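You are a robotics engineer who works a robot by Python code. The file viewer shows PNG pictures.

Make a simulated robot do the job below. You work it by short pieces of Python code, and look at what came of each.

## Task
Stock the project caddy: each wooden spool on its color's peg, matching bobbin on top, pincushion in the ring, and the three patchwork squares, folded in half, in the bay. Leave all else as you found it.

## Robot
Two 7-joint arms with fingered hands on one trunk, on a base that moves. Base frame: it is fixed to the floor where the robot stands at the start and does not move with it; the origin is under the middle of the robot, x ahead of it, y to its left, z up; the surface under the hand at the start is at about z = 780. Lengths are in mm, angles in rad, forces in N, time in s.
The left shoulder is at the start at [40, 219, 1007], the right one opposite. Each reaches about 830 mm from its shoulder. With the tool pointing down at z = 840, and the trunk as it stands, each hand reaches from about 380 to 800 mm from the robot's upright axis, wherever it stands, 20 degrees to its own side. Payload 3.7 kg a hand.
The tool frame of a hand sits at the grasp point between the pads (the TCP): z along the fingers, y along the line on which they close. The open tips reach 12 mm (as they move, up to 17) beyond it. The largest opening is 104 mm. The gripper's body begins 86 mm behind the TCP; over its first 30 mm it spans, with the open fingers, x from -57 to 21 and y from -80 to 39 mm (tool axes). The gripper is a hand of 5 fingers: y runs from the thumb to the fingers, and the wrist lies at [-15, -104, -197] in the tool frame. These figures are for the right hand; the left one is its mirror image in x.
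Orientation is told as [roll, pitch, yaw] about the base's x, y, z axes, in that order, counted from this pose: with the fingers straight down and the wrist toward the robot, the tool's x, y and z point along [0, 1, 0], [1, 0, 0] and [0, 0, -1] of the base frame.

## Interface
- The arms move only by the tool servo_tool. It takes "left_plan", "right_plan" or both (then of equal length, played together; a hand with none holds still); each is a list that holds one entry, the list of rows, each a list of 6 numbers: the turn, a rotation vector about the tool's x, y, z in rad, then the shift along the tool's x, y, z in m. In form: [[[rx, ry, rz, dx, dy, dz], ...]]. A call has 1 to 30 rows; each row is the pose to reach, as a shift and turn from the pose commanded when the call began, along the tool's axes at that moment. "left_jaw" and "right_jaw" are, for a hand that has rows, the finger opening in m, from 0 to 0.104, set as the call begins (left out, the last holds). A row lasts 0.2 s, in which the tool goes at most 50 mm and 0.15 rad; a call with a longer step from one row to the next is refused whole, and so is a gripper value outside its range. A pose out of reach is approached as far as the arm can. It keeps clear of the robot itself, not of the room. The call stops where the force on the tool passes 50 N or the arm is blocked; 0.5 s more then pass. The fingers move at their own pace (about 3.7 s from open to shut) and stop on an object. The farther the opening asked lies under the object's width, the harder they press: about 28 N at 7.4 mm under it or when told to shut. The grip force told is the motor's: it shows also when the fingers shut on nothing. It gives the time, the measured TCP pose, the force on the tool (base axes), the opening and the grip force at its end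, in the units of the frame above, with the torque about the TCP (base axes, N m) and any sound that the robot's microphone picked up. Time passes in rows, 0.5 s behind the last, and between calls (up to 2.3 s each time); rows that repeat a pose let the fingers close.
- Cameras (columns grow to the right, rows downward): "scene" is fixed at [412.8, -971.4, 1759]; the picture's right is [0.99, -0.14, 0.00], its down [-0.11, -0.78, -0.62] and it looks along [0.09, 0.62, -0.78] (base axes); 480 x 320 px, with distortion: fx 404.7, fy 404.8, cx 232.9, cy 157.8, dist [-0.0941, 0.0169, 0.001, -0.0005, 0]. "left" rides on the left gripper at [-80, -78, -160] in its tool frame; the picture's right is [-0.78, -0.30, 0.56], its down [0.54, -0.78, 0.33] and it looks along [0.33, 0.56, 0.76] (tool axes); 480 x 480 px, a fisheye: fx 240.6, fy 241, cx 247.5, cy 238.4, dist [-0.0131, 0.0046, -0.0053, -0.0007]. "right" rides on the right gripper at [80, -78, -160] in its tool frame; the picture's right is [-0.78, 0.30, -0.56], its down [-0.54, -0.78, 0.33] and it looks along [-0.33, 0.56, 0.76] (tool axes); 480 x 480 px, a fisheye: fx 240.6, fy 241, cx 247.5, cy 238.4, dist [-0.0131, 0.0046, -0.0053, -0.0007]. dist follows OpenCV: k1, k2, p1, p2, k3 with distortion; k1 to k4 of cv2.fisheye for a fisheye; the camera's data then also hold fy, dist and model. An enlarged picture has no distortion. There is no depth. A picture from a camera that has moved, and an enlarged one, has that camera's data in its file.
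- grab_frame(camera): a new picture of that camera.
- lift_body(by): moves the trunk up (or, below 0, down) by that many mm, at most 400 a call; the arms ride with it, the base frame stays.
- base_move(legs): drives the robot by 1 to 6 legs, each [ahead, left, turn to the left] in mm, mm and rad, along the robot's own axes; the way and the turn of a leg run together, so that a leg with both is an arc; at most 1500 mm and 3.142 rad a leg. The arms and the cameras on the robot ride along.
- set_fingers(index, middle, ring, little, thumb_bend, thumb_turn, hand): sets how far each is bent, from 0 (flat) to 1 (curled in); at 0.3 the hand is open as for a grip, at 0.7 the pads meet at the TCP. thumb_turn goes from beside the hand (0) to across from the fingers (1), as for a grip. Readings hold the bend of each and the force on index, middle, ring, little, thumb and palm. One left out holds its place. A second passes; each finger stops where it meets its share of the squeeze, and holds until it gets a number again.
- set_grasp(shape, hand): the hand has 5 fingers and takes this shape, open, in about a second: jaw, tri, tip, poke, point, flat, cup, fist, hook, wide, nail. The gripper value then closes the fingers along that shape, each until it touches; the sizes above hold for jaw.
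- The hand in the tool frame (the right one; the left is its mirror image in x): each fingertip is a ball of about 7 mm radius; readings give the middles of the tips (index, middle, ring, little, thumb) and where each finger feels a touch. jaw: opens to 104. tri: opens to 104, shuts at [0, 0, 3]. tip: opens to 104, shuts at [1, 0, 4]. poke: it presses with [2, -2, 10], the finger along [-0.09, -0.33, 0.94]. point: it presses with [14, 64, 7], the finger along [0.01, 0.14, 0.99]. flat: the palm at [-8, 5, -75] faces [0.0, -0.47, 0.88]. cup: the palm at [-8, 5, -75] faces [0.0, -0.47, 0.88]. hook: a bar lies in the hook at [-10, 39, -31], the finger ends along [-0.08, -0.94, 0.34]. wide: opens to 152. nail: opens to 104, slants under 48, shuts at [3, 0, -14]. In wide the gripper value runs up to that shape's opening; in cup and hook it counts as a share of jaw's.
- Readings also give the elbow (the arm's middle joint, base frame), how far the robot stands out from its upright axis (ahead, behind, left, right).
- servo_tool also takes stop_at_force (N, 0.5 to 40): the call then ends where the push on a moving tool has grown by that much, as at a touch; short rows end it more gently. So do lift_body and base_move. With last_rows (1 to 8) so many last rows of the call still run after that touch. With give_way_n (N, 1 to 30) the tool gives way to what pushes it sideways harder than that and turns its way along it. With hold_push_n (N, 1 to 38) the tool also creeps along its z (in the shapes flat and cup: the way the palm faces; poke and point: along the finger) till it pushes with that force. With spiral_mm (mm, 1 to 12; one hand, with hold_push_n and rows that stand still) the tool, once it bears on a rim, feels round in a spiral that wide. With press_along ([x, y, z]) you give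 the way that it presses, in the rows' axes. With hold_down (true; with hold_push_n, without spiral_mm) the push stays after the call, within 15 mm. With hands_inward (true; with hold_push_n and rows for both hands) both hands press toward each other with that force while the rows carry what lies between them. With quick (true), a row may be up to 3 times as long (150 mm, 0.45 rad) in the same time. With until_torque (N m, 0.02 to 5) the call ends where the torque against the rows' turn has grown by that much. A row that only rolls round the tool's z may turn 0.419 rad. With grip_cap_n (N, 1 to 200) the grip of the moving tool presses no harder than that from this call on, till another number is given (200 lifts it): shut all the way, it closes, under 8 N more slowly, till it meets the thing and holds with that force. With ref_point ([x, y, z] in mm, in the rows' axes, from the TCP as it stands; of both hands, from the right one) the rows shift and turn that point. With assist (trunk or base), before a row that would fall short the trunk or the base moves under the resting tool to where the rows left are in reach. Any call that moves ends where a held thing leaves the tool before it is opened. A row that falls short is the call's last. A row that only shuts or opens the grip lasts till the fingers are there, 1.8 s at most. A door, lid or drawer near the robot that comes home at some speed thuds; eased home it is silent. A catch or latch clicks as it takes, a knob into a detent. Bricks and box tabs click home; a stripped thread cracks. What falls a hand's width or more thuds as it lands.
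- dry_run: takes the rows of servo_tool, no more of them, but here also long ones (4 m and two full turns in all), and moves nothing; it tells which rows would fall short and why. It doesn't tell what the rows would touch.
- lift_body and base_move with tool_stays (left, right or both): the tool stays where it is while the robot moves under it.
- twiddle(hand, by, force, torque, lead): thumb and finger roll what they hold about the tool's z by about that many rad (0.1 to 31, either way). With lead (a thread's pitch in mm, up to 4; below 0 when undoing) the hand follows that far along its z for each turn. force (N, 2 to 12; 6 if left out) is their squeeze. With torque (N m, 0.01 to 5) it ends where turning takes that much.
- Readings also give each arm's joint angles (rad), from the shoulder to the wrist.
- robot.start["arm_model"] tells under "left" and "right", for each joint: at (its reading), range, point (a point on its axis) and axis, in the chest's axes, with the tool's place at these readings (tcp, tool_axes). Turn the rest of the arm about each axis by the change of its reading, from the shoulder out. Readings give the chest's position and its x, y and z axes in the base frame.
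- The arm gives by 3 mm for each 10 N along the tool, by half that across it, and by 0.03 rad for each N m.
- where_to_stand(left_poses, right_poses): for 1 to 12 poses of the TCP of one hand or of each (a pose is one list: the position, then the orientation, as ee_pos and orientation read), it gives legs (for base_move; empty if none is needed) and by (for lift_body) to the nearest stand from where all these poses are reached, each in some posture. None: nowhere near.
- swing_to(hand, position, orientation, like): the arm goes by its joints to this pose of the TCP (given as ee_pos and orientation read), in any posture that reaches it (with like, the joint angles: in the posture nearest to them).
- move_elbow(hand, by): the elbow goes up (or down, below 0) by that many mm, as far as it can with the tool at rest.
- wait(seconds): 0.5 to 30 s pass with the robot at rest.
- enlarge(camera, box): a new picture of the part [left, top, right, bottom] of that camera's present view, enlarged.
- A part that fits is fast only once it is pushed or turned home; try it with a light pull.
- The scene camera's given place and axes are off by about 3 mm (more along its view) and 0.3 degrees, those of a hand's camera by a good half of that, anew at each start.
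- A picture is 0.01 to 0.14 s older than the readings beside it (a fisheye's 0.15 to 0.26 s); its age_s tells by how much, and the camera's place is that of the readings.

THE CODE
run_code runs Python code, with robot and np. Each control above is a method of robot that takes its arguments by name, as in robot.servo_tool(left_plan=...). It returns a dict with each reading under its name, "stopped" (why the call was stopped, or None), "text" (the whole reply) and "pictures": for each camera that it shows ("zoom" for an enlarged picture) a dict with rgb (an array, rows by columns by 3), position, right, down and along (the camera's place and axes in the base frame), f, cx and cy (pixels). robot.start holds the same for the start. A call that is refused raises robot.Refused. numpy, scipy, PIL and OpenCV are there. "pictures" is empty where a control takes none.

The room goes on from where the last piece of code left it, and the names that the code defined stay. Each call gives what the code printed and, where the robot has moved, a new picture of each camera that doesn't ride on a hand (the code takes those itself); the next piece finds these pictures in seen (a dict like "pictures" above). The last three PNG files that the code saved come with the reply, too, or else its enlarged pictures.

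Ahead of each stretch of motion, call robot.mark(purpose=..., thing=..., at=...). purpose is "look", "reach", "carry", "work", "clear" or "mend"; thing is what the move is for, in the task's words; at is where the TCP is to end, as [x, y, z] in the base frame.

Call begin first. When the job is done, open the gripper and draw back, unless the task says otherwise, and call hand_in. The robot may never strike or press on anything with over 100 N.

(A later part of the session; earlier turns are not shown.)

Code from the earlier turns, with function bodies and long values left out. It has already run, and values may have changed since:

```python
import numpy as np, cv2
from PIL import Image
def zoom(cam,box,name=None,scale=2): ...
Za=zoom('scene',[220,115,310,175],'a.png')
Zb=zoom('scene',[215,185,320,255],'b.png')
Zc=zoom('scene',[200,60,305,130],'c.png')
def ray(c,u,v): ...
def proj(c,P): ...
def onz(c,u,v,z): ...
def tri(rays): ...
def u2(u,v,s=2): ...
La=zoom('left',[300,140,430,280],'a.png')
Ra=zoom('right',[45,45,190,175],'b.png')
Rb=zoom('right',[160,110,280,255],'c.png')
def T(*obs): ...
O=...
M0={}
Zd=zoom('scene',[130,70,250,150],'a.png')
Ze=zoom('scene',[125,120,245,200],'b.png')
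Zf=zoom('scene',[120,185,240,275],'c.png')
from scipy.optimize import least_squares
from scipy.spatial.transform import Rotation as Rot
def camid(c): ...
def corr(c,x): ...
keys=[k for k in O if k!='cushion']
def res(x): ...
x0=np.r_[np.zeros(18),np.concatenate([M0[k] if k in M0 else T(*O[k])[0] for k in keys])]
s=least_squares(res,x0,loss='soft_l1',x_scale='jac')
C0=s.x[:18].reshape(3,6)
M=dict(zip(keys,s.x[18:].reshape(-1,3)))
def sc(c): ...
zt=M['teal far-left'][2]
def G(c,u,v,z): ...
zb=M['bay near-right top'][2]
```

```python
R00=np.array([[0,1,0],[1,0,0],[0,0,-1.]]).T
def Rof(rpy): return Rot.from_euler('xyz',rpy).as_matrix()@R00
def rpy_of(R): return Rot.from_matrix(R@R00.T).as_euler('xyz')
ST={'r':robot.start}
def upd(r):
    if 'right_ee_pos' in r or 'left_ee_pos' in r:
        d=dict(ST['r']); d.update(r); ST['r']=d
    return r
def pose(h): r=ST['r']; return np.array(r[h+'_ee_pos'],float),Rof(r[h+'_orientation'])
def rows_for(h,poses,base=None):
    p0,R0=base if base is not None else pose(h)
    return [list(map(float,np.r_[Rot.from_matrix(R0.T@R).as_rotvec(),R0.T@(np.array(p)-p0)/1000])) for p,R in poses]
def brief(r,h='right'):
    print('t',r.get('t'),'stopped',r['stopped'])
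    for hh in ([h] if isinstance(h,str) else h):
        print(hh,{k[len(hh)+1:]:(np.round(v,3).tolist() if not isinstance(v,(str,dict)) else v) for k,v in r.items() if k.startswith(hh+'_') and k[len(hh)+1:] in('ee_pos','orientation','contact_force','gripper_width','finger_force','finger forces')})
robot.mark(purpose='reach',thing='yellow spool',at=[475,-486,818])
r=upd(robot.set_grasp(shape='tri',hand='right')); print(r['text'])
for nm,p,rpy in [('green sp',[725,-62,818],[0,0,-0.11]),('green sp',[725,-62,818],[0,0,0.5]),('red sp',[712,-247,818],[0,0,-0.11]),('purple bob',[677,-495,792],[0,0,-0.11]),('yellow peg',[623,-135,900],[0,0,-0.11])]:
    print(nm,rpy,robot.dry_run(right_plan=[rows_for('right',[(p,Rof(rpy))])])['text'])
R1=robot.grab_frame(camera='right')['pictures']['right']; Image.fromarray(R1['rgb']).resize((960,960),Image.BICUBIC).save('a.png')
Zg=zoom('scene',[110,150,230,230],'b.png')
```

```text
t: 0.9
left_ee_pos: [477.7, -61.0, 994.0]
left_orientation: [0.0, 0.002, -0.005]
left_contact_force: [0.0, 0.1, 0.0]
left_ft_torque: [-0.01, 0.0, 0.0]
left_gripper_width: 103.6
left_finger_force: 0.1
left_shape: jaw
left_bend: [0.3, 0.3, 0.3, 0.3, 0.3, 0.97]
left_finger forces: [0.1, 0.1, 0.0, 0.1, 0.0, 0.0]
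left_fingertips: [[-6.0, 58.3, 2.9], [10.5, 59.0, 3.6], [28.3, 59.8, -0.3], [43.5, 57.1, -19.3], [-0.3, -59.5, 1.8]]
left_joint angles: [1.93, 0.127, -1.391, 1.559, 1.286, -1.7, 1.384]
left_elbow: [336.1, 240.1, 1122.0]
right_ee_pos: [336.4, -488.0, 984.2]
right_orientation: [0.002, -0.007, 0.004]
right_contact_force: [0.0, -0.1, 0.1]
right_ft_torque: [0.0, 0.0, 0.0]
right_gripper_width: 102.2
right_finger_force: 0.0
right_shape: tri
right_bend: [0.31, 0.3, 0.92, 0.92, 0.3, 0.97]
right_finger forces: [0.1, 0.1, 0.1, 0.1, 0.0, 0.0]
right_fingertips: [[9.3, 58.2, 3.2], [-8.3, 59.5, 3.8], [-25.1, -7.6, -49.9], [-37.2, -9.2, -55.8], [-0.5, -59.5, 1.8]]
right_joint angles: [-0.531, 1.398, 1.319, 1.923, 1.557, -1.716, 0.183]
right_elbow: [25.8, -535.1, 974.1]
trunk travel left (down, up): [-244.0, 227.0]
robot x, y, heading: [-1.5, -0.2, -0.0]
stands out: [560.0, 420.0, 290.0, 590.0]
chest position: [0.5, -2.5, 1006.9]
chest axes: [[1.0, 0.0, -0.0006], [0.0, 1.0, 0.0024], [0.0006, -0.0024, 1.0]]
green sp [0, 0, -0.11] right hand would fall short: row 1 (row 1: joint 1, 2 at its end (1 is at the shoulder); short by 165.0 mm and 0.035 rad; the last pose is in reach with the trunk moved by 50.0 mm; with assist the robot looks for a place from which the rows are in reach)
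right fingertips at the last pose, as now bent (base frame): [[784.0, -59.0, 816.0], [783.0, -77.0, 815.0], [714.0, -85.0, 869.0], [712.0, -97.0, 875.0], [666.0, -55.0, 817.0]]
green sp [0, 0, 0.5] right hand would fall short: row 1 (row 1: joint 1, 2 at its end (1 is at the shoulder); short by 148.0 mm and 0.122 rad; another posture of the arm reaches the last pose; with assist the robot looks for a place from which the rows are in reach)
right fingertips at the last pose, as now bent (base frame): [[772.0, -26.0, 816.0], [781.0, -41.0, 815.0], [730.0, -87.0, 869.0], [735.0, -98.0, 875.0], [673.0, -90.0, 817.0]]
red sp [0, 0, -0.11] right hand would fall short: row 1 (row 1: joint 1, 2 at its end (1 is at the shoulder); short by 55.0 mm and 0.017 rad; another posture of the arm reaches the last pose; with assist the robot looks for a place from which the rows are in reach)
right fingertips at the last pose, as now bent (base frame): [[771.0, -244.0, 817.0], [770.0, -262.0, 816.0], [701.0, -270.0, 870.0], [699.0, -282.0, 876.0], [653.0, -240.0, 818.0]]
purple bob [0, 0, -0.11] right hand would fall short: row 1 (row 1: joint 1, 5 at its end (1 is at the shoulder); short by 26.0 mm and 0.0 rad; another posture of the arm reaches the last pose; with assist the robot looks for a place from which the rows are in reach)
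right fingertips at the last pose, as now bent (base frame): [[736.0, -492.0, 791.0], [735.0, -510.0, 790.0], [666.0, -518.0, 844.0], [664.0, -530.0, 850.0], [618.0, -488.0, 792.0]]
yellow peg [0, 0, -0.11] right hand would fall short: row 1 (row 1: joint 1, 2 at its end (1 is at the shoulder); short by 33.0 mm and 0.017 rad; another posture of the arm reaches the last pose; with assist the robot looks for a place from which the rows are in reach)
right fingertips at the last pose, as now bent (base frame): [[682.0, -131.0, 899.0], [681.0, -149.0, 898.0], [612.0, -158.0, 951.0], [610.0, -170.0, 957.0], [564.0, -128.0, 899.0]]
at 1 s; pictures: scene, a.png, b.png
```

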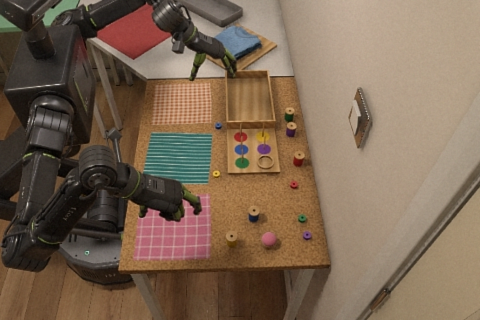

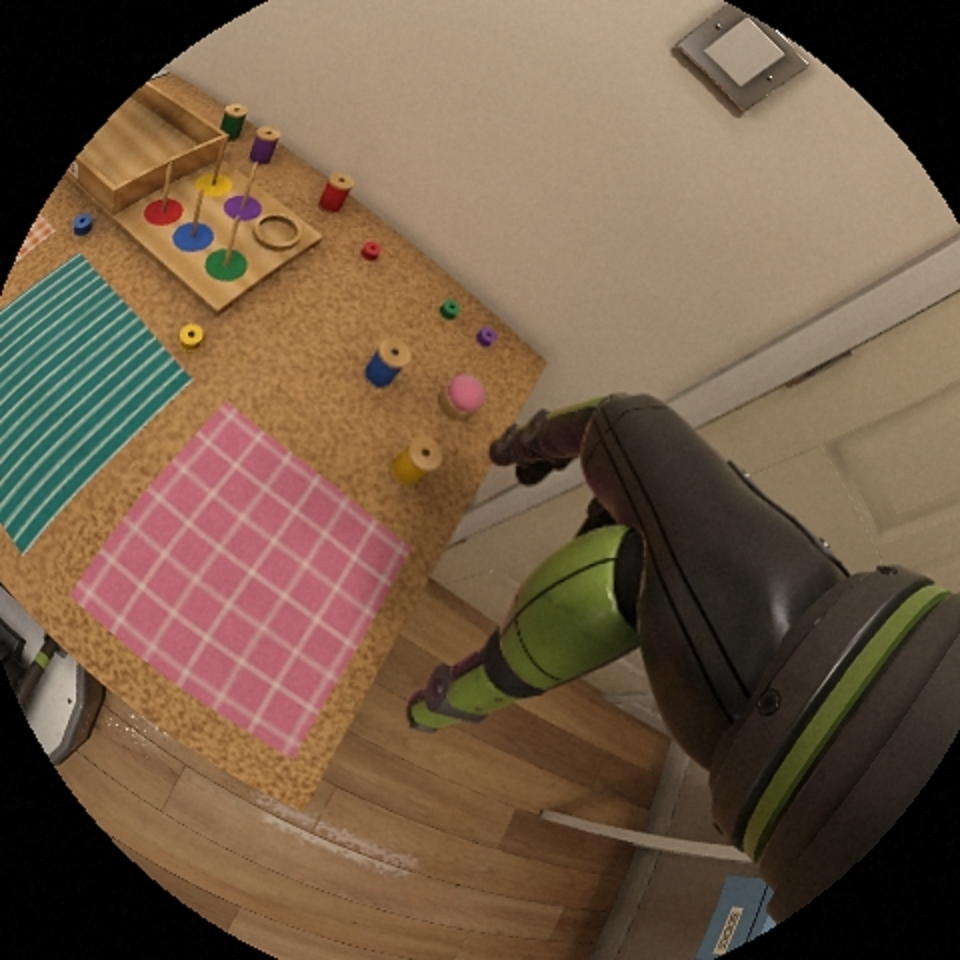

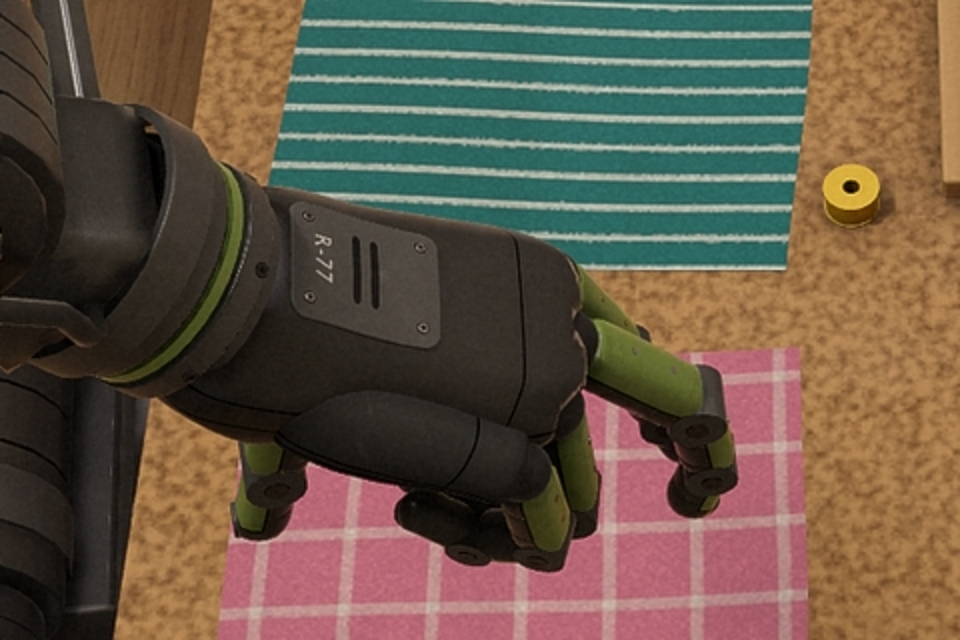

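```python
AM=robot.start['arm_model']
def fk(h,q,full=False):
    m=AM[h]; R=np.eye(3); t=np.zeros(3); pts=[]; axs=[]
    for i in range(7):
        a=np.array(m['axis'][i]); a=a/np.linalg.norm(a); p=np.array(m['point'][i])
        pts.append(R@p+t); axs.append(R@a)
        Ri=Rot.from_rotvec(a*(q[i]-m['at'][i])).as_matrix()
        t=R@(p-Ri@p)+t; R=R@Ri
    P=R@np.array(m['tcp'])+t; Rt=R@np.array(m['tool_axes']).T
    return (P,Rt,pts,axs) if full else (P,Rt)
def chest():
    r=ST['r']; return np.array(r['chest position']),np.array(r['chest axes']).T
def ik(h,p,R,q0,ch=None,w=0.01):
    cp,cR=ch if ch is not None else chest()
    pl=cR.T@(np.array(p)-cp); Rl=cR.T@R; rg=np.array(AM[h]['range'])
    def f(q):
        P,Rt=fk(h,q); return np.r_[(P-pl)/100,Rot.from_matrix(Rl.T@Rt).as_rotvec()*2,w*(q-q0)]
    s=least_squares(f,np.clip(q0,rg[:,0]+0.02,rg[:,1]-0.02),bounds=(rg[:,0]+0.01,rg[:,1]-0.01))
    e=f(s.x); return s.x,np.linalg.norm(e[:3])*100,np.linalg.norm(e[3:6])/2
np.set_printoptions(precision=2,suppress=True)
p,R=pose('right')
def toolplane(c,u,v,xt,h='right'):
    p,R=pose(h); o,d=ray(c,*u2(u,v)); o=R.T@(o-p); d=R.T@d; return o+d*(xt-o[0])/d[0]
for nm,uv,xt in [('little PIP',(543,555),-47),('little DIP',(466,555),-47),('ring PIP',(585,522),-36),('mid PIP',(697,430),-18),('mid DIP',(713,484),-17),('mid tip',(692,497),-8.3),('mid MCP',(580,345),-12),('thumb IP',(273,488),-8),('thumb tip',(262,520),0),('little tip',(415,512),-37)]:
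    print(nm,toolplane(sc(Zg),*uv,xt))
q=np.array(ST['r']['right_joint angles'])
for dz in (0,80,150):
  for dx in (0,60):
    ch=(np.array([dx,-2.5,1007.+dz]),np.eye(3)); print('dz',dz,'dx',dx)
    for nm,pp,yaw in [('yellow sp',[475,-486,815],0),('green sp',[725,-62,815],0),('red sp',[712,-247,815],0),('purple bob',[677,-495,792],0),('yellow peg',[623,-135,900],0),('red peg',[553,-127,830],0),('blue bob',[488,-64,792],0)]:
        qq,e,er=ik('right',pp,Rof([0,0,yaw]),q,ch); print('  ',nm,qq,round(e,1),round(er,3),fk('right',qq,True)[2][3]+ch[0])
```

```text
little PIP [-47.    18.1  -33.96]
little DIP [-47.    -1.47 -38.95]
ring PIP [-36.    29.42 -29.57]
mid PIP [-18.    61.74 -39.61]
mid DIP [-17.    63.93  -9.38]
mid tip [-8.3  57.28 10.5 ]
mid MCP [-12.    34.72 -77.99]
thumb IP [ -8.   -54.63 -21.15]
thumb tip [  0.   -62.81   7.51]
little tip [-37.   -13.28 -47.04]
dz 0 dx 0
   yellow sp [-1.    1.65  0.97  1.69  1.47 -0.9   0.23] 0.0 0.0 [  79.05 -534.26 1021.17]
   green sp [-1.14  2.56  0.93  1.55  1.17 -0.52  1.3 ] 115.9 0.322 [ 292.63 -381.03 1111.42]
   red sp [-1.14  2.56  0.76  1.26  1.62 -0.52  0.77] 38.6 0.127 [ 292.56 -382.85 1108.68]
   purple bob [-1.14  2.49  0.25  0.87  2.85 -0.46 -0.43] 22.7 0.086 [ 280.12 -406.36 1097.61]
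   yellow peg [-1.14  2.56  1.19  1.52  1.38 -1.    1.03] 14.9 0.072 [ 292.   -378.9  1116.16]
   red peg [-1.14  2.56  1.06  1.78  1.21 -1.    1.35] 2.1 0.01 [ 292.43 -379.86 1113.71]
   blue bob [-1.14  2.56  1.02  2.06  1.03 -0.99  1.68] 24.8 0.108 [ 292.52 -380.2  1112.98]
dz 0 dx 60
   yellow sp [-0.76  1.4   0.88  1.89  1.36 -1.08  0.21] 0.0 0.0 [  81.75 -534.45  971.89]
   green sp [-1.14  2.56  0.96  1.64  1.17 -0.62  1.34] 81.8 0.262 [ 352.6  -380.71 1112.  ]
   red sp [-1.14  2.56  0.81  1.32  1.59 -0.66  0.81] 2.9 0.011 [ 352.62 -382.32 1109.41]
   purple bob [-1.14  2.27  0.56  0.99  2.36 -0.57 -0.24] 0.1 0.0 [ 299.38 -454.93 1081.79]
   yellow peg [-1.14  2.52  1.27  1.69  1.33 -1.17  1.15] 0.0 0.0 [ 346.83 -387.32 1115.36]
   red peg [-1.14  2.47  1.12  2.02  1.13 -1.14  1.49] 0.0 0.0 [ 339.16 -401.84 1108.83]
   blue bob [-1.14  2.56  1.05  2.23  0.99 -1.13  1.82] 17.5 0.082 [ 352.44 -379.9  1113.63]
dz 80 dx 0
   yellow sp [-1.14  1.69  0.85  1.66  1.41 -0.64  0.3 ] 0.0 0.0 [  91.7  -532.51 1098.34]
   green sp [-1.14  2.56  0.78  1.6   0.99 -0.41  1.52] 149.1 0.311 [ 292.59 -382.62 1188.99]
   red sp [-1.14  2.56  0.58  1.38  1.35 -0.32  1.11] 70.6 0.152 [ 292.07 -385.25 1185.94]
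   purple bob [-1.14  2.5   0.14  1.09  2.85 -0.17 -0.38] 54.6 0.142 [ 280.68 -405.74 1177.4 ]
   yellow peg [-1.14  2.56  0.96  1.61  1.27 -0.77  1.22] 26.1 0.102 [ 292.6  -380.72 1191.97]
   red peg [-1.14  2.56  0.81  1.85  1.   -0.74  1.59] 23.6 0.081 [ 292.62 -382.32 1189.41]
   blue bob [-1.14  2.56  0.78  2.07  0.8  -0.76  1.87] 54.2 0.177 [ 292.58 -382.67 1188.92]
dz 80 dx 60
   yellow sp [-0.81  1.41  0.66  1.86  1.27 -0.82  0.25] 0.0 0.0 [  81.38 -534.22 1050.13]
   green sp [-1.14  2.56  0.79  1.69  0.98 -0.49  1.56] 114.1 0.27 [ 352.6  -382.49 1189.17]
   red sp [-1.14  2.56  0.58  1.46  1.31 -0.4   1.17] 31.0 0.075 [ 352.09 -385.18 1186.  ]
   purple bob [-1.14  2.39  0.2   1.13  2.85 -0.24 -0.49] 19.4 0.059 [ 321.46 -431.69 1168.87]
   yellow peg [-1.14  2.56  1.01  1.75  1.21 -0.94  1.34] 3.4 0.015 [ 352.52 -380.24 1192.9 ]
   red peg [-1.14  2.56  0.83  2.02  0.91 -0.91  1.74] 7.2 0.029 [ 352.63 -382.07 1189.77]
   blue bob [-1.14  2.56  0.78  2.23  0.74 -0.88  1.99] 44.1 0.163 [ 352.59 -382.6  1189.01]
dz 150 dx 0
   yellow sp [ 0.13  0.82  0.17  1.58  0.87 -1.19 -0.12] 0.0 0.0 [  87.75 -453.85  949.28]
   green sp [-1.14  2.56  0.68  1.65  0.8  -0.35  1.73] 186.6 0.298 [ 292.38 -383.95 1257.33]
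   red sp [-1.14  2.56  0.46  1.46  0.95 -0.24  1.56] 111.3 0.154 [ 291.53 -386.96 1254.4 ]
   purple bob [ 1.18  0.47  0.15  0.13  0.44 -0.77 -0.69] 10.8 0.046 [ 307.98 -364.4  1069.75]
   yellow peg [-1.14  2.56  0.77  1.67  1.08 -0.57  1.45] 49.6 0.143 [ 292.57 -382.75 1258.81]
   red peg [-1.14  2.56  0.63  1.87  0.76 -0.56  1.83] 58.6 0.141 [ 292.24 -384.62 1256.59]
   blue bob [-1.14  2.56  0.61  2.06  0.6  -0.61  2.04] 94.0 0.225 [ 292.2  -384.77 1256.43]
dz 150 dx 60
   yellow sp [-0.21  0.93  0.32  1.77  0.98 -1.09 -0.02] 0.0 0.0 [  80.33 -478.07  974.73]
   green sp [-1.14  2.56  0.67  1.73  0.78 -0.41  1.77] 152.4 0.27 [ 352.38 -383.98 1257.29]
   red sp [-1.14  2.56  0.44  1.54  0.88 -0.28  1.64] 72.7 0.104 [ 351.43 -387.25 1254.17]
   purple bob [ 0.8   0.54  0.06  0.77  0.61 -1.07 -0.48] 0.0 0.0 [ 307.37 -384.15  983.3 ]
   yellow peg [-1.14  2.56  0.8   1.81  1.01 -0.72  1.56] 23.3 0.079 [ 352.6  -382.45 1259.22]
   red peg [-1.14  2.56  0.62  2.02  0.68 -0.69  1.95] 39.3 0.112 [ 352.22 -384.69 1256.51]
   blue bob [-1.14  2.56  0.6   2.2   0.54 -0.7   2.13] 81.9 0.227 [ 352.15 -384.97 1256.22]
at 1 s; pictures: none, as the robot has not moved
```

```python
def margin(h,q):
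    rg=np.array(AM[h]['range']); return np.minimum(q-rg[:,0],rg[:,1]-q)
qn=np.array([1.0,0.5,0.0,1.2,0.3,-1.3,0.0])
tg=[('yellow sp',[475,-486,815],0),('yellow sp up',[475,-486,880],0),('blue sp',[545,-419,815],0),('green sp',[725,-62,815],0),('green sp up',[725,-62,910],0),('red sp',[712,-247,815],0),('purple bob',[677,-495,792],0),('yellow peg',[623,-135,900],0),('green peg up',[541,-231,910],0),('red peg',[553,-127,830],0),('blue bob',[488,-64,792],0),('yellow bob',[460,-260,792],0)]
for dz,dx in ((0,0),(80,0),(80,60),(130,60)):
    ch=(np.array([dx,-2.5,1007.+dz]),np.eye(3)); print('dz',dz,'dx',dx)
    for nm,pp,yaw in tg:
        qq,e,er=ik('right',pp,Rof([0,0,yaw]),qn,ch); print('  ',nm,qq,round(e,1),round(er,3),np.round(fk('right',qq,True)[2][3]+ch[0]))
print(robot.where_to_stand(right_poses=[list(map(float,pp))+[0,0,0.] for _,pp,_ in tg])['text'])
```

```text
dz 0 dx 0
   yellow sp [ 0.52  0.67  0.4   1.69  0.68 -1.79 -0.23] 0.0 0.0 [ 177. -422.  806.]
   yellow sp up [ 0.71  0.73  0.33  1.67  0.71 -1.92 -0.19] 0.0 0.0 [ 205. -435.  844.]
   blue sp [ 0.69  0.59  0.12  1.6   0.58 -1.71 -0.09] 0.0 0.0 [ 223. -397.  819.]
   green sp [ 1.32 -0.17 -0.28  0.55  0.05 -1.24  0.31] 0.0 0.0 [ 346. -159.  949.]
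   green sp up [ 1.55 -0.19 -0.25  0.39  0.08 -1.31  0.28] 0.0 0.0 [ 350. -153. 1022.]
   red sp [ 1.16  0.16 -0.18  0.87  0.24 -1.37  0.03] 0.0 0.0 [ 335. -267.  903.]
   purple bob [ 1.34  0.5   0.01  0.36  0.41 -1.15 -0.52] 0.0 0.0 [ 314. -373.  964.]
   yellow peg [ 1.11  0.05 -0.29  1.4   0.18 -1.84  0.29] 0.0 0.0 [ 332. -229.  885.]
   green peg up [ 1.01  0.43 -0.3   1.8   0.55 -2.    0.41] 0.0 0.0 [ 296. -345.  869.]
   red peg [ 0.82  0.09 -0.33  1.77  0.15 -1.91  0.37] 0.0 0.0 [ 283. -241.  806.]
   blue bob [ 0.65 -0.   -0.49  1.97  0.   -1.97  0.49] 0.0 0.0 [ 245. -210.  766.]
   yellow bob [ 0.47  0.39 -0.04  2.17  0.41 -1.93  0.27] 0.0 0.0 [ 190. -341.  756.]
dz 80 dx 0
   yellow sp [ 0.35  0.6   0.43  1.66  0.66 -1.6  -0.29] 0.0 0.0 [ 144. -405.  852.]
   yellow sp up [ 0.48  0.65  0.41  1.69  0.68 -1.76 -0.24] 0.0 0.0 [ 171. -419.  878.]
   blue sp [ 0.52  0.55  0.14  1.56  0.56 -1.52 -0.12] 0.0 0.0 [ 191. -388.  865.]
   green sp [ 1.22 -0.18 -0.29  0.46  0.01 -1.06  0.33] 0.0 0.0 [ 338. -157. 1000.]
   green sp up [ 1.35 -0.17 -0.28  0.54  0.05 -1.26  0.31] 0.0 0.0 [ 347. -159. 1038.]
   red sp [ 1.05  0.15 -0.18  0.83  0.23 -1.21  0.03] 0.0 0.0 [ 321. -265.  948.]
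   purple bob [ 1.31  0.49  0.07  0.14  0.42 -0.92 -0.63] 2.0 0.01 [ 315. -369. 1036.]
   yellow peg [ 0.93  0.06 -0.31  1.45  0.15 -1.7   0.3 ] 0.0 0.0 [ 305. -234.  914.]
   green peg up [ 0.75  0.3  -0.17  1.85  0.33 -1.9   0.25] 0.0 0.0 [ 262. -310.  880.]
   red peg [ 0.64  0.11 -0.35  1.76  0.1  -1.71  0.37] 0.0 0.0 [ 243. -246.  846.]
   blue bob [ 0.46  0.03 -0.51  1.91 -0.06 -1.74  0.5 ] 0.0 0.0 [ 197. -220.  812.]
   yellow bob [ 0.25  0.38 -0.05  2.11  0.33 -1.67  0.23] 0.0 0.0 [ 133. -336.  808.]
dz 80 dx 60
   yellow sp [ 0.2   0.53  0.62  1.86  0.68 -1.71 -0.35] 0.0 0.0 [ 170. -390.  829.]
   yellow sp up [ 0.35  0.6   0.61  1.89  0.7  -1.89 -0.29] 0.0 0.0 [ 204. -408.  855.]
   blue sp [ 0.34  0.54  0.29  1.8   0.59 -1.61 -0.12] 0.0 0.0 [ 207. -388.  841.]
   green sp [ 0.93 -0.1  -0.36  1.07  0.01 -1.37  0.37] 0.0 0.0 [ 363. -180.  915.]
   green sp up [ 1.09 -0.11 -0.34  1.1   0.06 -1.56  0.36] 0.0 0.0 [ 388. -178.  960.]
   red sp [ 0.83  0.23 -0.18  1.27  0.26 -1.41  0.11] 0.0 0.0 [ 341. -287.  893.]
   purple bob [ 0.84  0.57  0.09  0.92  0.56 -1.26 -0.41] 0.0 0.0 [ 312. -391.  926.]
   yellow peg [ 0.81  0.1  -0.32  1.74  0.16 -1.86  0.35] 0.0 0.0 [ 341. -246.  884.]
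   green peg up [ 0.66  0.41 -0.18  2.1   0.45 -2.    0.39] 0.0 0.0 [ 294. -342.  869.]
   red peg [ 0.52  0.14 -0.38  2.    0.09 -1.83  0.42] 0.0 0.0 [ 271. -257.  824.]
   blue bob [ 0.34  0.06 -0.58  2.13 -0.11 -1.84  0.54] 0.0 0.0 [ 223. -229.  795.]
   yellow bob [ 0.08  0.38  0.03  2.32  0.34 -1.73  0.24] 0.0 0.0 [ 143. -337.  796.]
dz 130 dx 60
   yellow sp [ 0.11  0.49  0.6   1.8   0.67 -1.56 -0.39] 0.0 0.0 [ 147. -379.  867.]
   yellow sp up [ 0.24  0.54  0.62  1.87  0.68 -1.75 -0.33] 0.0 0.0 [ 177. -394.  884.]
   blue sp [ 0.25  0.51  0.28  1.75  0.58 -1.47 -0.15] 0.0 0.0 [ 185. -380.  878.]
   green sp [ 0.87 -0.11 -0.36  1.   -0.02 -1.25  0.38] 0.0 0.0 [ 352. -178.  950.]
   green sp up [ 1.   -0.1  -0.35  1.1   0.03 -1.47  0.37] 0.0 0.0 [ 375. -180.  984.]
   red sp [ 0.76  0.21 -0.18  1.21  0.24 -1.29  0.1 ] 0.0 0.0 [ 328. -284.  926.]
   purple bob [ 0.8   0.54  0.09  0.83  0.57 -1.13 -0.47] 0.0 0.0 [ 308. -384.  965.]
   yellow peg [ 0.7   0.11 -0.33  1.73  0.13 -1.74  0.35] 0.0 0.0 [ 317. -249.  908.]
   green peg up [ 0.5   0.34 -0.13  2.1   0.33 -1.88  0.29] 0.0 0.0 [ 261. -322.  885.]
   red peg [ 0.41  0.15 -0.39  1.96  0.05 -1.68  0.42] 0.0 0.0 [ 241. -260.  856.]
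   blue bob [ 0.23  0.08 -0.58  2.06 -0.15 -1.66  0.55] 0.0 0.0 [ 190. -235.  834.]
   yellow bob [-0.04  0.35  0.01  2.24  0.28 -1.53  0.21] 0.0 0.0 [ 109. -330.  840.]
legs: [[0.0, 0.0, 0.524]]
by: 0.0
at 1 s; pictures: scene
```

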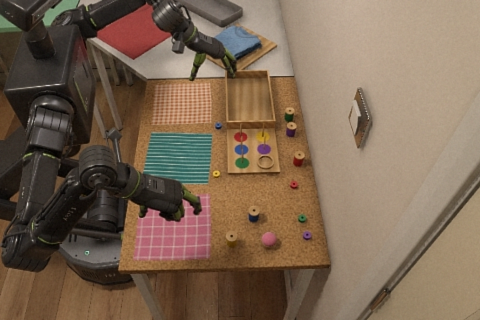

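```python
Zh=zoom('scene',[0,100,240,320],'a.png')
Zi=zoom('scene',[325,80,400,155],'b.png')
Ri=zoom('right',[325,0,415,70],'c.png')
```

```text
at 1 s; pictures: a.png, b.png, c.png
```

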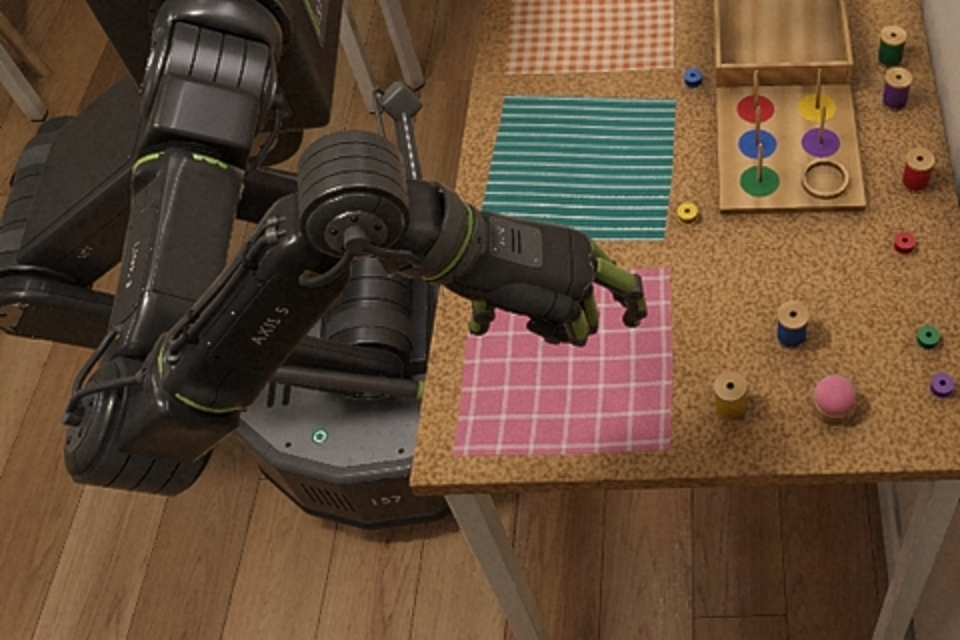

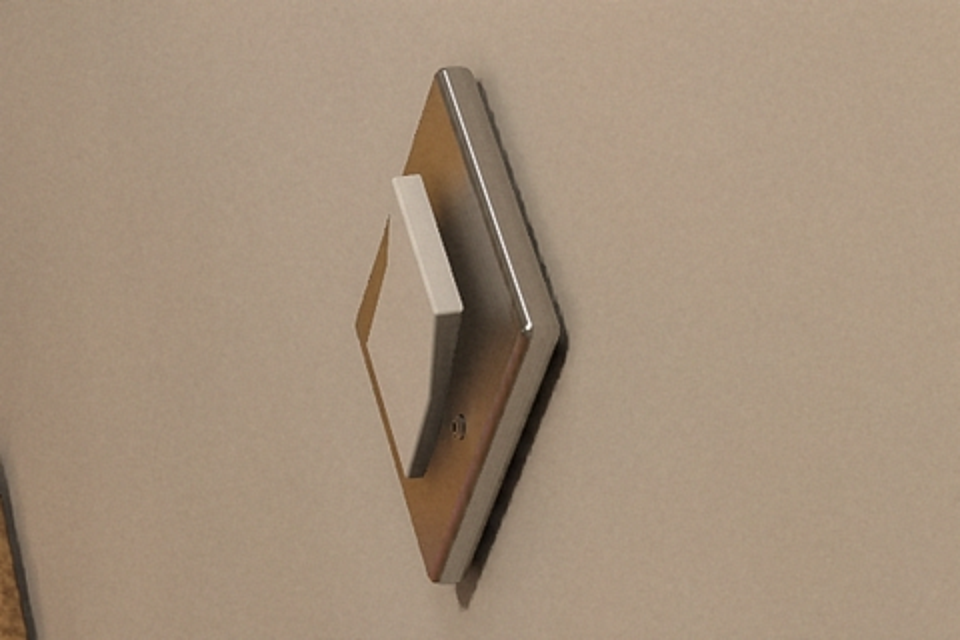

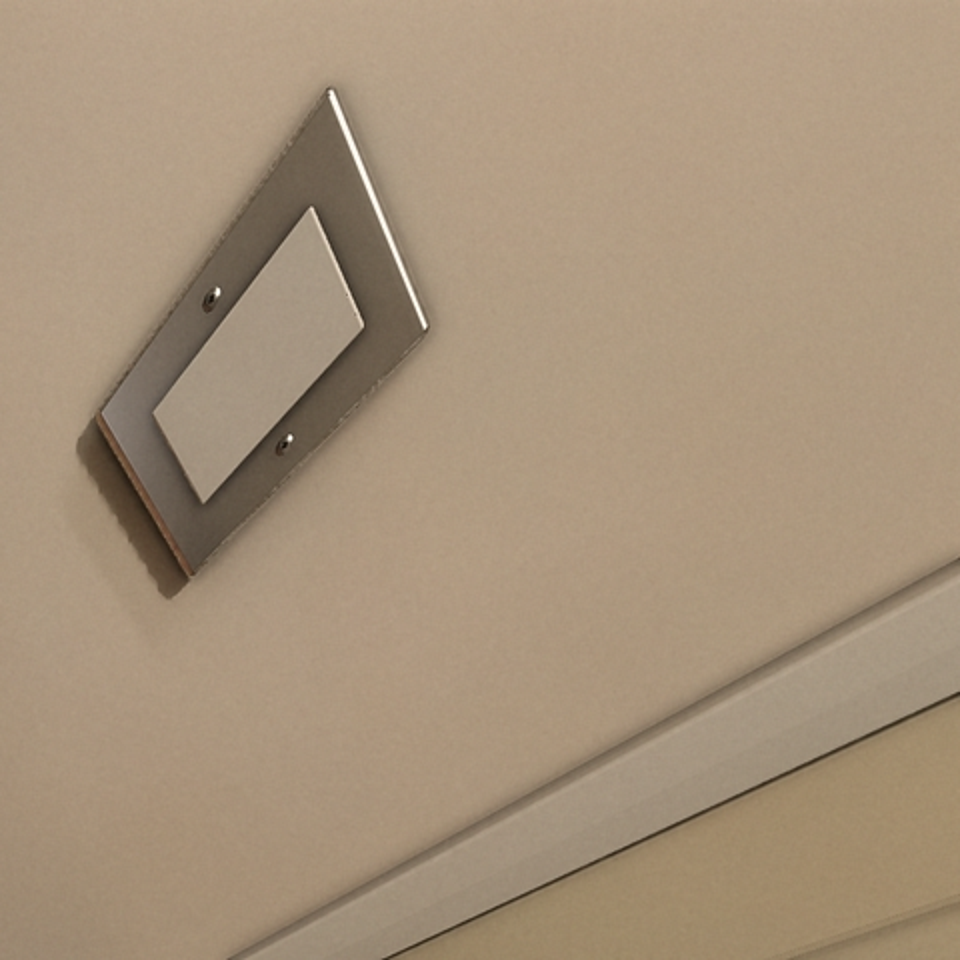

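```python
Rc=corr(Ri,C0[2])
pts=[]
for a,b in [((441,70),(331,89)),((528,329),(427,328)),((432,581),(194,577)),((357,328),(99,416)),((458,427),(284,444))]:
    P,e=T((sc(Zi),*a),(Rc,*b)); pts.append(P); print(P,e)
ang=np.radians(-6.1); nW=np.array([np.cos(ang),np.sin(ang),0]); tW=np.array([-np.sin(ang),np.cos(ang),0])
print([round(p@nW,1) for p in pts])
# plate's back edge on the wall
o,d=ray(sc(Zi),*u2(560,332)); print('back', o+d*(pts[1][2]-o[2])/d[2], (o+d*(pts[1][2]-o[2])/d[2])@nW)
for p in ([796.9,145.1,0],[774.2,-84.8,0],[745.6,-335.4,0],[735.5,-419.4,0]): print('edge',np.array(p)@nW)
for k in M:
    if k[:3] in('sp ','bob'): print(k,round(M[k]@nW,1))
```

```text
[ 733.09 -420.11 1237.08] [0. 0.]
[ 724.36 -502.1  1236.97] [0.1 0.1]
[ 723.17 -503.86 1154.37] [0.4 0.4]
[ 732.2  -421.18 1153.76] [0. 0.]
[ 723.1  -491.82 1195.26] [0.2 0.2]
[np.float64(773.6), np.float64(773.6), np.float64(772.6), np.float64(772.8), np.float64(771.3)]
back [ 730.81 -503.98 1236.97] 780.2319429955971
edge 776.9689909288634
edge 778.8276295972396
edge 777.0193406718901
edge 775.9027094283882
sp red 734.0
sp purple 725.4
sp green 727.7
sp blue 586.3
sp yellow 523.9
bob green 719.7
bob purple 725.9
bob red 711.2
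bob blue 492.1
bob yellow 484.8
at 1 s; pictures: none, as the robot has not moved
```

```python
for nm,uv,z in [('leg foot A',(416,86),0),('leg foot B',(385,125),0),('far left leg',(35,118),0),('base bottom1',(360,531),40),('base bottom2',(445,515),40),('base bottom3',(300,512),40),('base top1',(340,470),200),('base top2',(275,455),200),('base top3',(240,425),200),('base top4',(410,462),200),('near leg top',(468,497),750),('knee',(10,320),550)]:
    print(nm,G(Zh,*uv,z))
Zj=zoom('scene',[60,0,200,140],'a.png')
Lj=zoom('left',[180,380,440,480],'b.png')
Rj=zoom('right',[0,270,110,420],'c.png')
```

```text
leg foot A [-32.99 727.02  -0.  ]
leg foot B [-92.   625.58  -0.  ]
far left leg [-808.34  744.08    0.  ]
base bottom1 [ -74.23 -248.12   40.  ]
base bottom2 [  55.61 -240.41   40.  ]
base bottom3 [-169.31 -204.41   40.  ]
base top1 [ -63.92 -219.5   200.  ]
base top2 [-160.2  -182.76  200.  ]
base top3 [-217.4  -126.77  200.  ]
base top4 [  36.41 -220.95  200.  ]
near leg top [ 223.38 -527.95  750.  ]
knee [-376.4  -133.15  550.  ]
at 1 s; pictures: a.png, b.png, c.png
```

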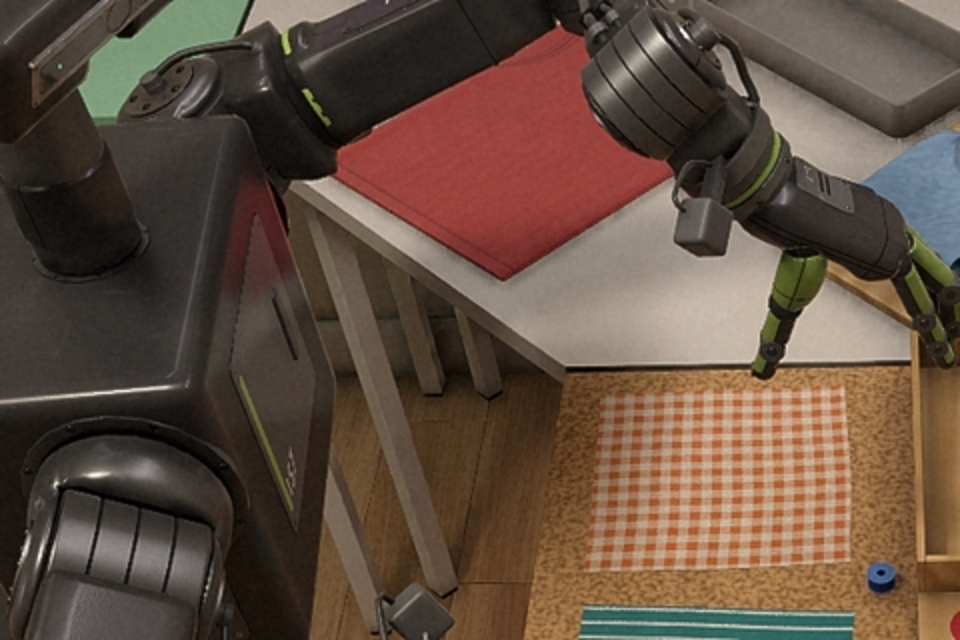

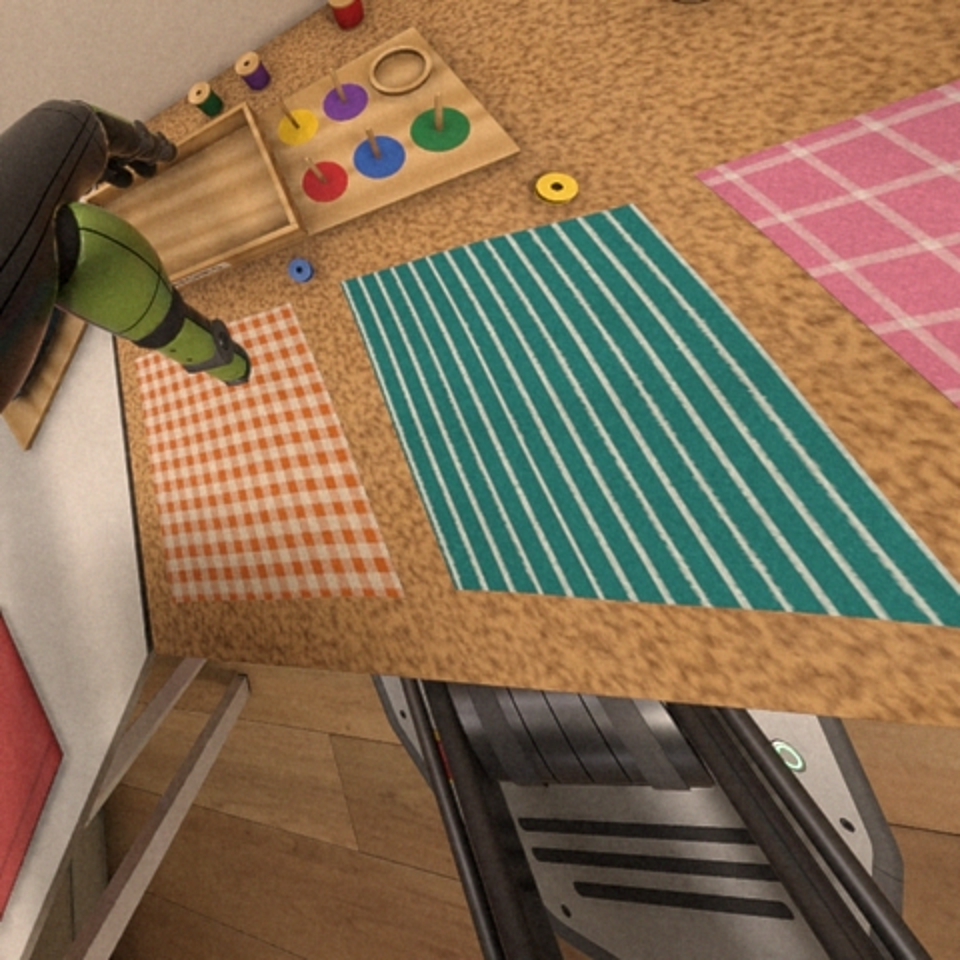

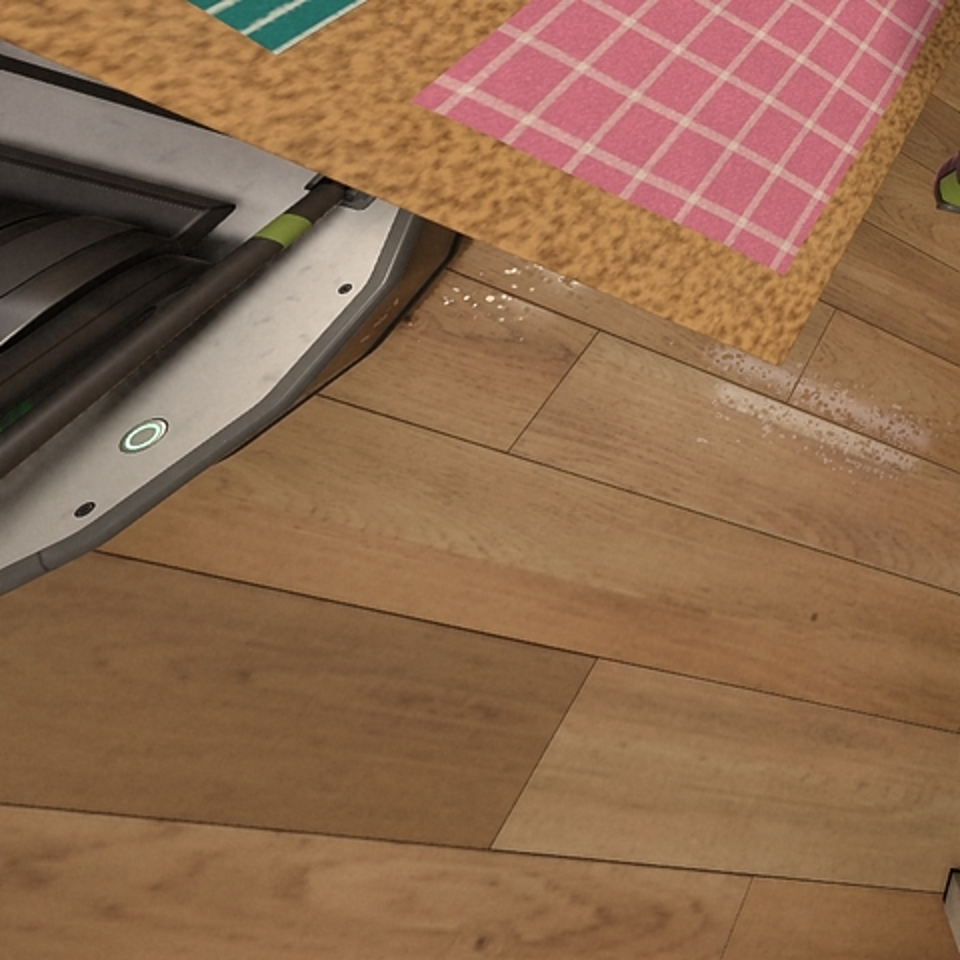

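```python
def Rg(th,ph=0):
    return Rot.from_euler('z',np.radians(th)+ang).as_matrix()@R00@Rot.from_euler('y',-np.radians(ph)).as_matrix()
tg=[('yellow sp',[475,-486,815],10,0),('blue sp',[545,-419,815],10,0),('green sp',[725,-62,815],45,12),('green sp',[725,-62,815],-50,0),('green sp up',[725,-62,910],45,12),('purple sp',[716,-128,815],45,12),('red sp',[712,-247,815],70,25),('red sp',[712,-247,815],-55,-8),('purple bob',[677,-495,792],-50,0),('purple bob',[677,-495,792],40,10),('green bob',[677,-442,792],25,0),('yellow peg',[623,-135,900],25,0),('green peg up',[541,-231,910],25,0),('red peg',[553,-127,826],25,0),('blue bob',[488,-64,792],25,0),('yellow bob',[460,-260,792],25,0),('cushion',[575,-499,805],10,0)]
for dz,dx,tn in ((110,0,0.35),(110,60,0.0),(110,40,0.25)):
    ch=(np.array([dx,-2.5,1007.+dz]),Rot.from_euler('z',tn).as_matrix()); print('dz',dz,'dx',dx,'turn',tn)
    for nm,pp,th,ph in tg:
        qq,e,er=ik('right',pp,Rg(th,ph),qn,ch); print('  ',nm,th,ph,qq,round(e,1),round(er,3),np.round(ch[1]@fk('right',qq,True)[2][3]+ch[0]))
```

```text
dz 110 dx 0 turn 0.35
   yellow sp 10 0 [ 0.06  0.5   1.14  1.75  0.63 -1.72 -0.61] 0.0 0.0 [ 192. -342.  850.]
   blue sp 10 0 [ 0.15  0.51  0.85  1.73  0.56 -1.62 -0.39] 0.0 0.0 [ 219. -334.  854.]
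   green sp 45 12 [ 0.82  0.34 -0.22  1.15  0.43 -1.25 -0.35] 0.0 0.0 [ 365. -210.  928.]
   green sp -50 0 [ 1.09  0.07 -0.29  0.65 -0.35 -1.61  1.38] 0.0 0.0 [ 390. -109.  990.]
   green sp up 45 12 [ 0.97  0.36 -0.21  1.22  0.44 -1.46 -0.32] 0.0 0.0 [ 390. -206.  965.]
   purple sp 45 12 [ 0.73  0.46 -0.14  1.25  0.53 -1.28 -0.42] 0.0 0.0 [ 351. -254.  919.]
   red sp 70 25 [ 0.57  0.65  0.08  1.24  0.89 -1.24 -1.18] 0.0 0.0 [ 322. -323.  918.]
   red sp -55 -8 [ 0.74  0.32  0.08  1.21 -0.36 -1.6   1.14] 0.0 0.0 [ 351. -214.  910.]
   purple bob -50 0 [ 0.62  0.71  0.3   0.97 -0.07 -1.32  0.73] 0.0 0.0 [ 329. -338.  937.]
   purple bob 40 10 [ 0.73  0.88  0.41  0.59  0.81 -1.25 -1.27] 0.0 0.0 [ 332. -379.  986.]
   green bob 25 0 [ 0.6   0.8   0.43  0.85  0.76 -1.29 -0.78] 0.0 0.0 [ 321. -364.  951.]
   yellow peg 25 0 [ 0.61  0.47  0.02  1.77  0.47 -1.73  0.08] 0.0 0.0 [ 329. -268.  900.]
   green peg up 25 0 [ 0.36  0.53  0.4   2.07  0.63 -1.91 -0.04] 0.0 0.0 [ 274. -313.  873.]
   red peg 25 0 [ 0.28  0.42  0.06  2.01  0.41 -1.64  0.14] 0.0 0.0 [ 250. -283.  847.]
   blue bob 25 0 [ 0.15  0.33 -0.13  2.17  0.21 -1.62  0.3 ] 0.0 0.0 [ 206. -265.  824.]
   yellow bob 25 0 [-0.13  0.3   0.63  2.22  0.61 -1.63 -0.26] 0.0 0.0 [ 127. -299.  819.]
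   cushion 10 0 [ 0.23  0.68  0.88  1.35  0.61 -1.49 -0.57] 0.0 0.0 [ 247. -368.  891.]
dz 110 dx 60 turn 0.0
   yellow sp 10 0 [ 0.15  0.52  0.61  1.8   0.72 -1.63 -0.44] 0.0 0.0 [ 156. -387.  854.]
   blue sp 10 0 [ 0.28  0.54  0.29  1.75  0.64 -1.53 -0.2 ] 0.0 0.0 [ 194. -387.  865.]
   green sp 45 12 [ 0.91 -0.01 -0.42  1.04  0.36 -1.21 -0.36] 0.0 0.0 [ 361. -208.  938.]
   green sp -50 0 [ 1.31 -0.36 -0.48  0.16 -0.27 -1.4   1.5 ] 0.4 0.002 [ 388.  -99. 1059.]
   green sp up 45 12 [ 1.05 -0.01 -0.4   1.11  0.39 -1.42 -0.33] 0.0 0.0 [ 384. -209.  977.]
   purple sp 45 12 [ 0.85  0.13 -0.38  1.16  0.46 -1.26 -0.43] 0.0 0.0 [ 349. -253.  924.]
   red sp 70 25 [ 0.77  0.36 -0.25  1.2   0.82 -1.24 -1.17] 0.0 0.0 [ 322. -327.  919.]
   red sp -55 -8 [ 0.84  0.02 -0.2   1.12 -0.39 -1.58  1.18] 0.0 0.0 [ 348. -223.  921.]
   purple bob -50 0 [ 0.82  0.41 -0.01  0.97 -0.14 -1.34  0.75] 0.0 0.0 [ 327. -346.  936.]
   purple bob 40 10 [ 0.93  0.56  0.11  0.66  0.75 -1.26 -1.21] 0.0 0.0 [ 325. -391.  975.]
   green bob 25 0 [ 0.83  0.51  0.09  0.88  0.7  -1.29 -0.73] 0.0 0.0 [ 316. -376.  946.]
   yellow peg 25 0 [ 0.76  0.2  -0.31  1.71  0.42 -1.71  0.11] 0.0 0.0 [ 328. -276.  905.]
   green peg up 25 0 [ 0.56  0.45 -0.11  2.04  0.66 -1.83  0.1 ] 0.0 0.0 [ 269. -356.  887.]
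   red peg 25 0 [ 0.46  0.26 -0.37  1.96  0.37 -1.63  0.19] 0.0 0.0 [ 254. -295.  851.]
   blue bob 25 0 [ 0.31  0.2  -0.54  2.1   0.16 -1.62  0.33] 0.0 0.0 [ 210. -271.  825.]
   yellow bob 25 0 [ 0.01  0.49  0.06  2.21  0.63 -1.52 -0.03] 0.0 0.0 [ 121. -371.  840.]
   cushion 10 0 [ 0.43  0.62  0.31  1.4   0.7  -1.42 -0.42] 0.0 0.0 [ 223. -409.  895.]
dz 110 dx 40 turn 0.25
   yellow sp 10 0 [ 0.05  0.46  1.06  1.84  0.67 -1.74 -0.58] 0.0 0.0 [ 193. -349.  843.]
   blue sp 10 0 [ 0.13  0.48  0.75  1.83  0.59 -1.63 -0.35] 0.0 0.0 [ 219. -345.  847.]
   green sp 45 12 [ 0.79  0.27 -0.3   1.27  0.41 -1.29 -0.29] 0.0 0.0 [ 375. -223.  915.]
   green sp -50 0 [ 1.01 -0.03 -0.31  0.81 -0.4  -1.7   1.36] 0.0 0.0 [ 398. -118.  966.]
   green sp up 45 12 [ 0.94  0.28 -0.29  1.33  0.44 -1.51 -0.27] 0.0 0.0 [ 403. -219.  953.]
   purple sp 45 12 [ 0.7   0.4  -0.23  1.36  0.51 -1.32 -0.36] 0.0 0.0 [ 360. -268.  907.]
   red sp 70 25 [ 0.56  0.61 -0.03  1.37  0.9  -1.25 -1.1 ] 0.0 0.0 [ 326. -341.  909.]
   red sp -55 -8 [ 0.7   0.22  0.03  1.33 -0.39 -1.65  1.12] 0.0 0.0 [ 357. -217.  894.]
   purple bob -50 0 [ 0.59  0.6   0.29  1.13 -0.11 -1.4   0.7 ] 0.0 0.0 [ 333. -341.  915.]
   purple bob 40 10 [ 0.62  0.79  0.38  0.84  0.84 -1.32 -1.17] 0.0 0.0 [ 327. -392.  953.]
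   green bob 25 0 [ 0.55  0.71  0.37  1.03  0.76 -1.35 -0.71] 0.0 0.0 [ 320. -376.  929.]
   yellow peg 25 0 [ 0.62  0.41 -0.08  1.86  0.46 -1.76  0.13] 0.0 0.0 [ 342. -278.  892.]
   green peg up 25 0 [ 0.36  0.52  0.28  2.16  0.66 -1.92  0.03] 0.0 0.0 [ 283. -332.  870.]
   red peg 25 0 [ 0.29  0.4  -0.08  2.09  0.39 -1.66  0.2 ] 0.0 0.0 [ 261. -296.  843.]
   blue bob 25 0 [ 0.15  0.31 -0.28  2.23  0.17 -1.65  0.35] 0.0 0.0 [ 218. -275.  821.]
   yellow bob 25 0 [-0.17  0.31  0.51  2.3   0.62 -1.61 -0.21] 0.0 0.0 [ 126. -315.  821.]
   cushion 10 0 [ 0.22  0.63  0.79  1.47  0.64 -1.52 -0.53] 0.0 0.0 [ 247. -377.  879.]
at 1 s; pictures: none, as the robot has not moved
```

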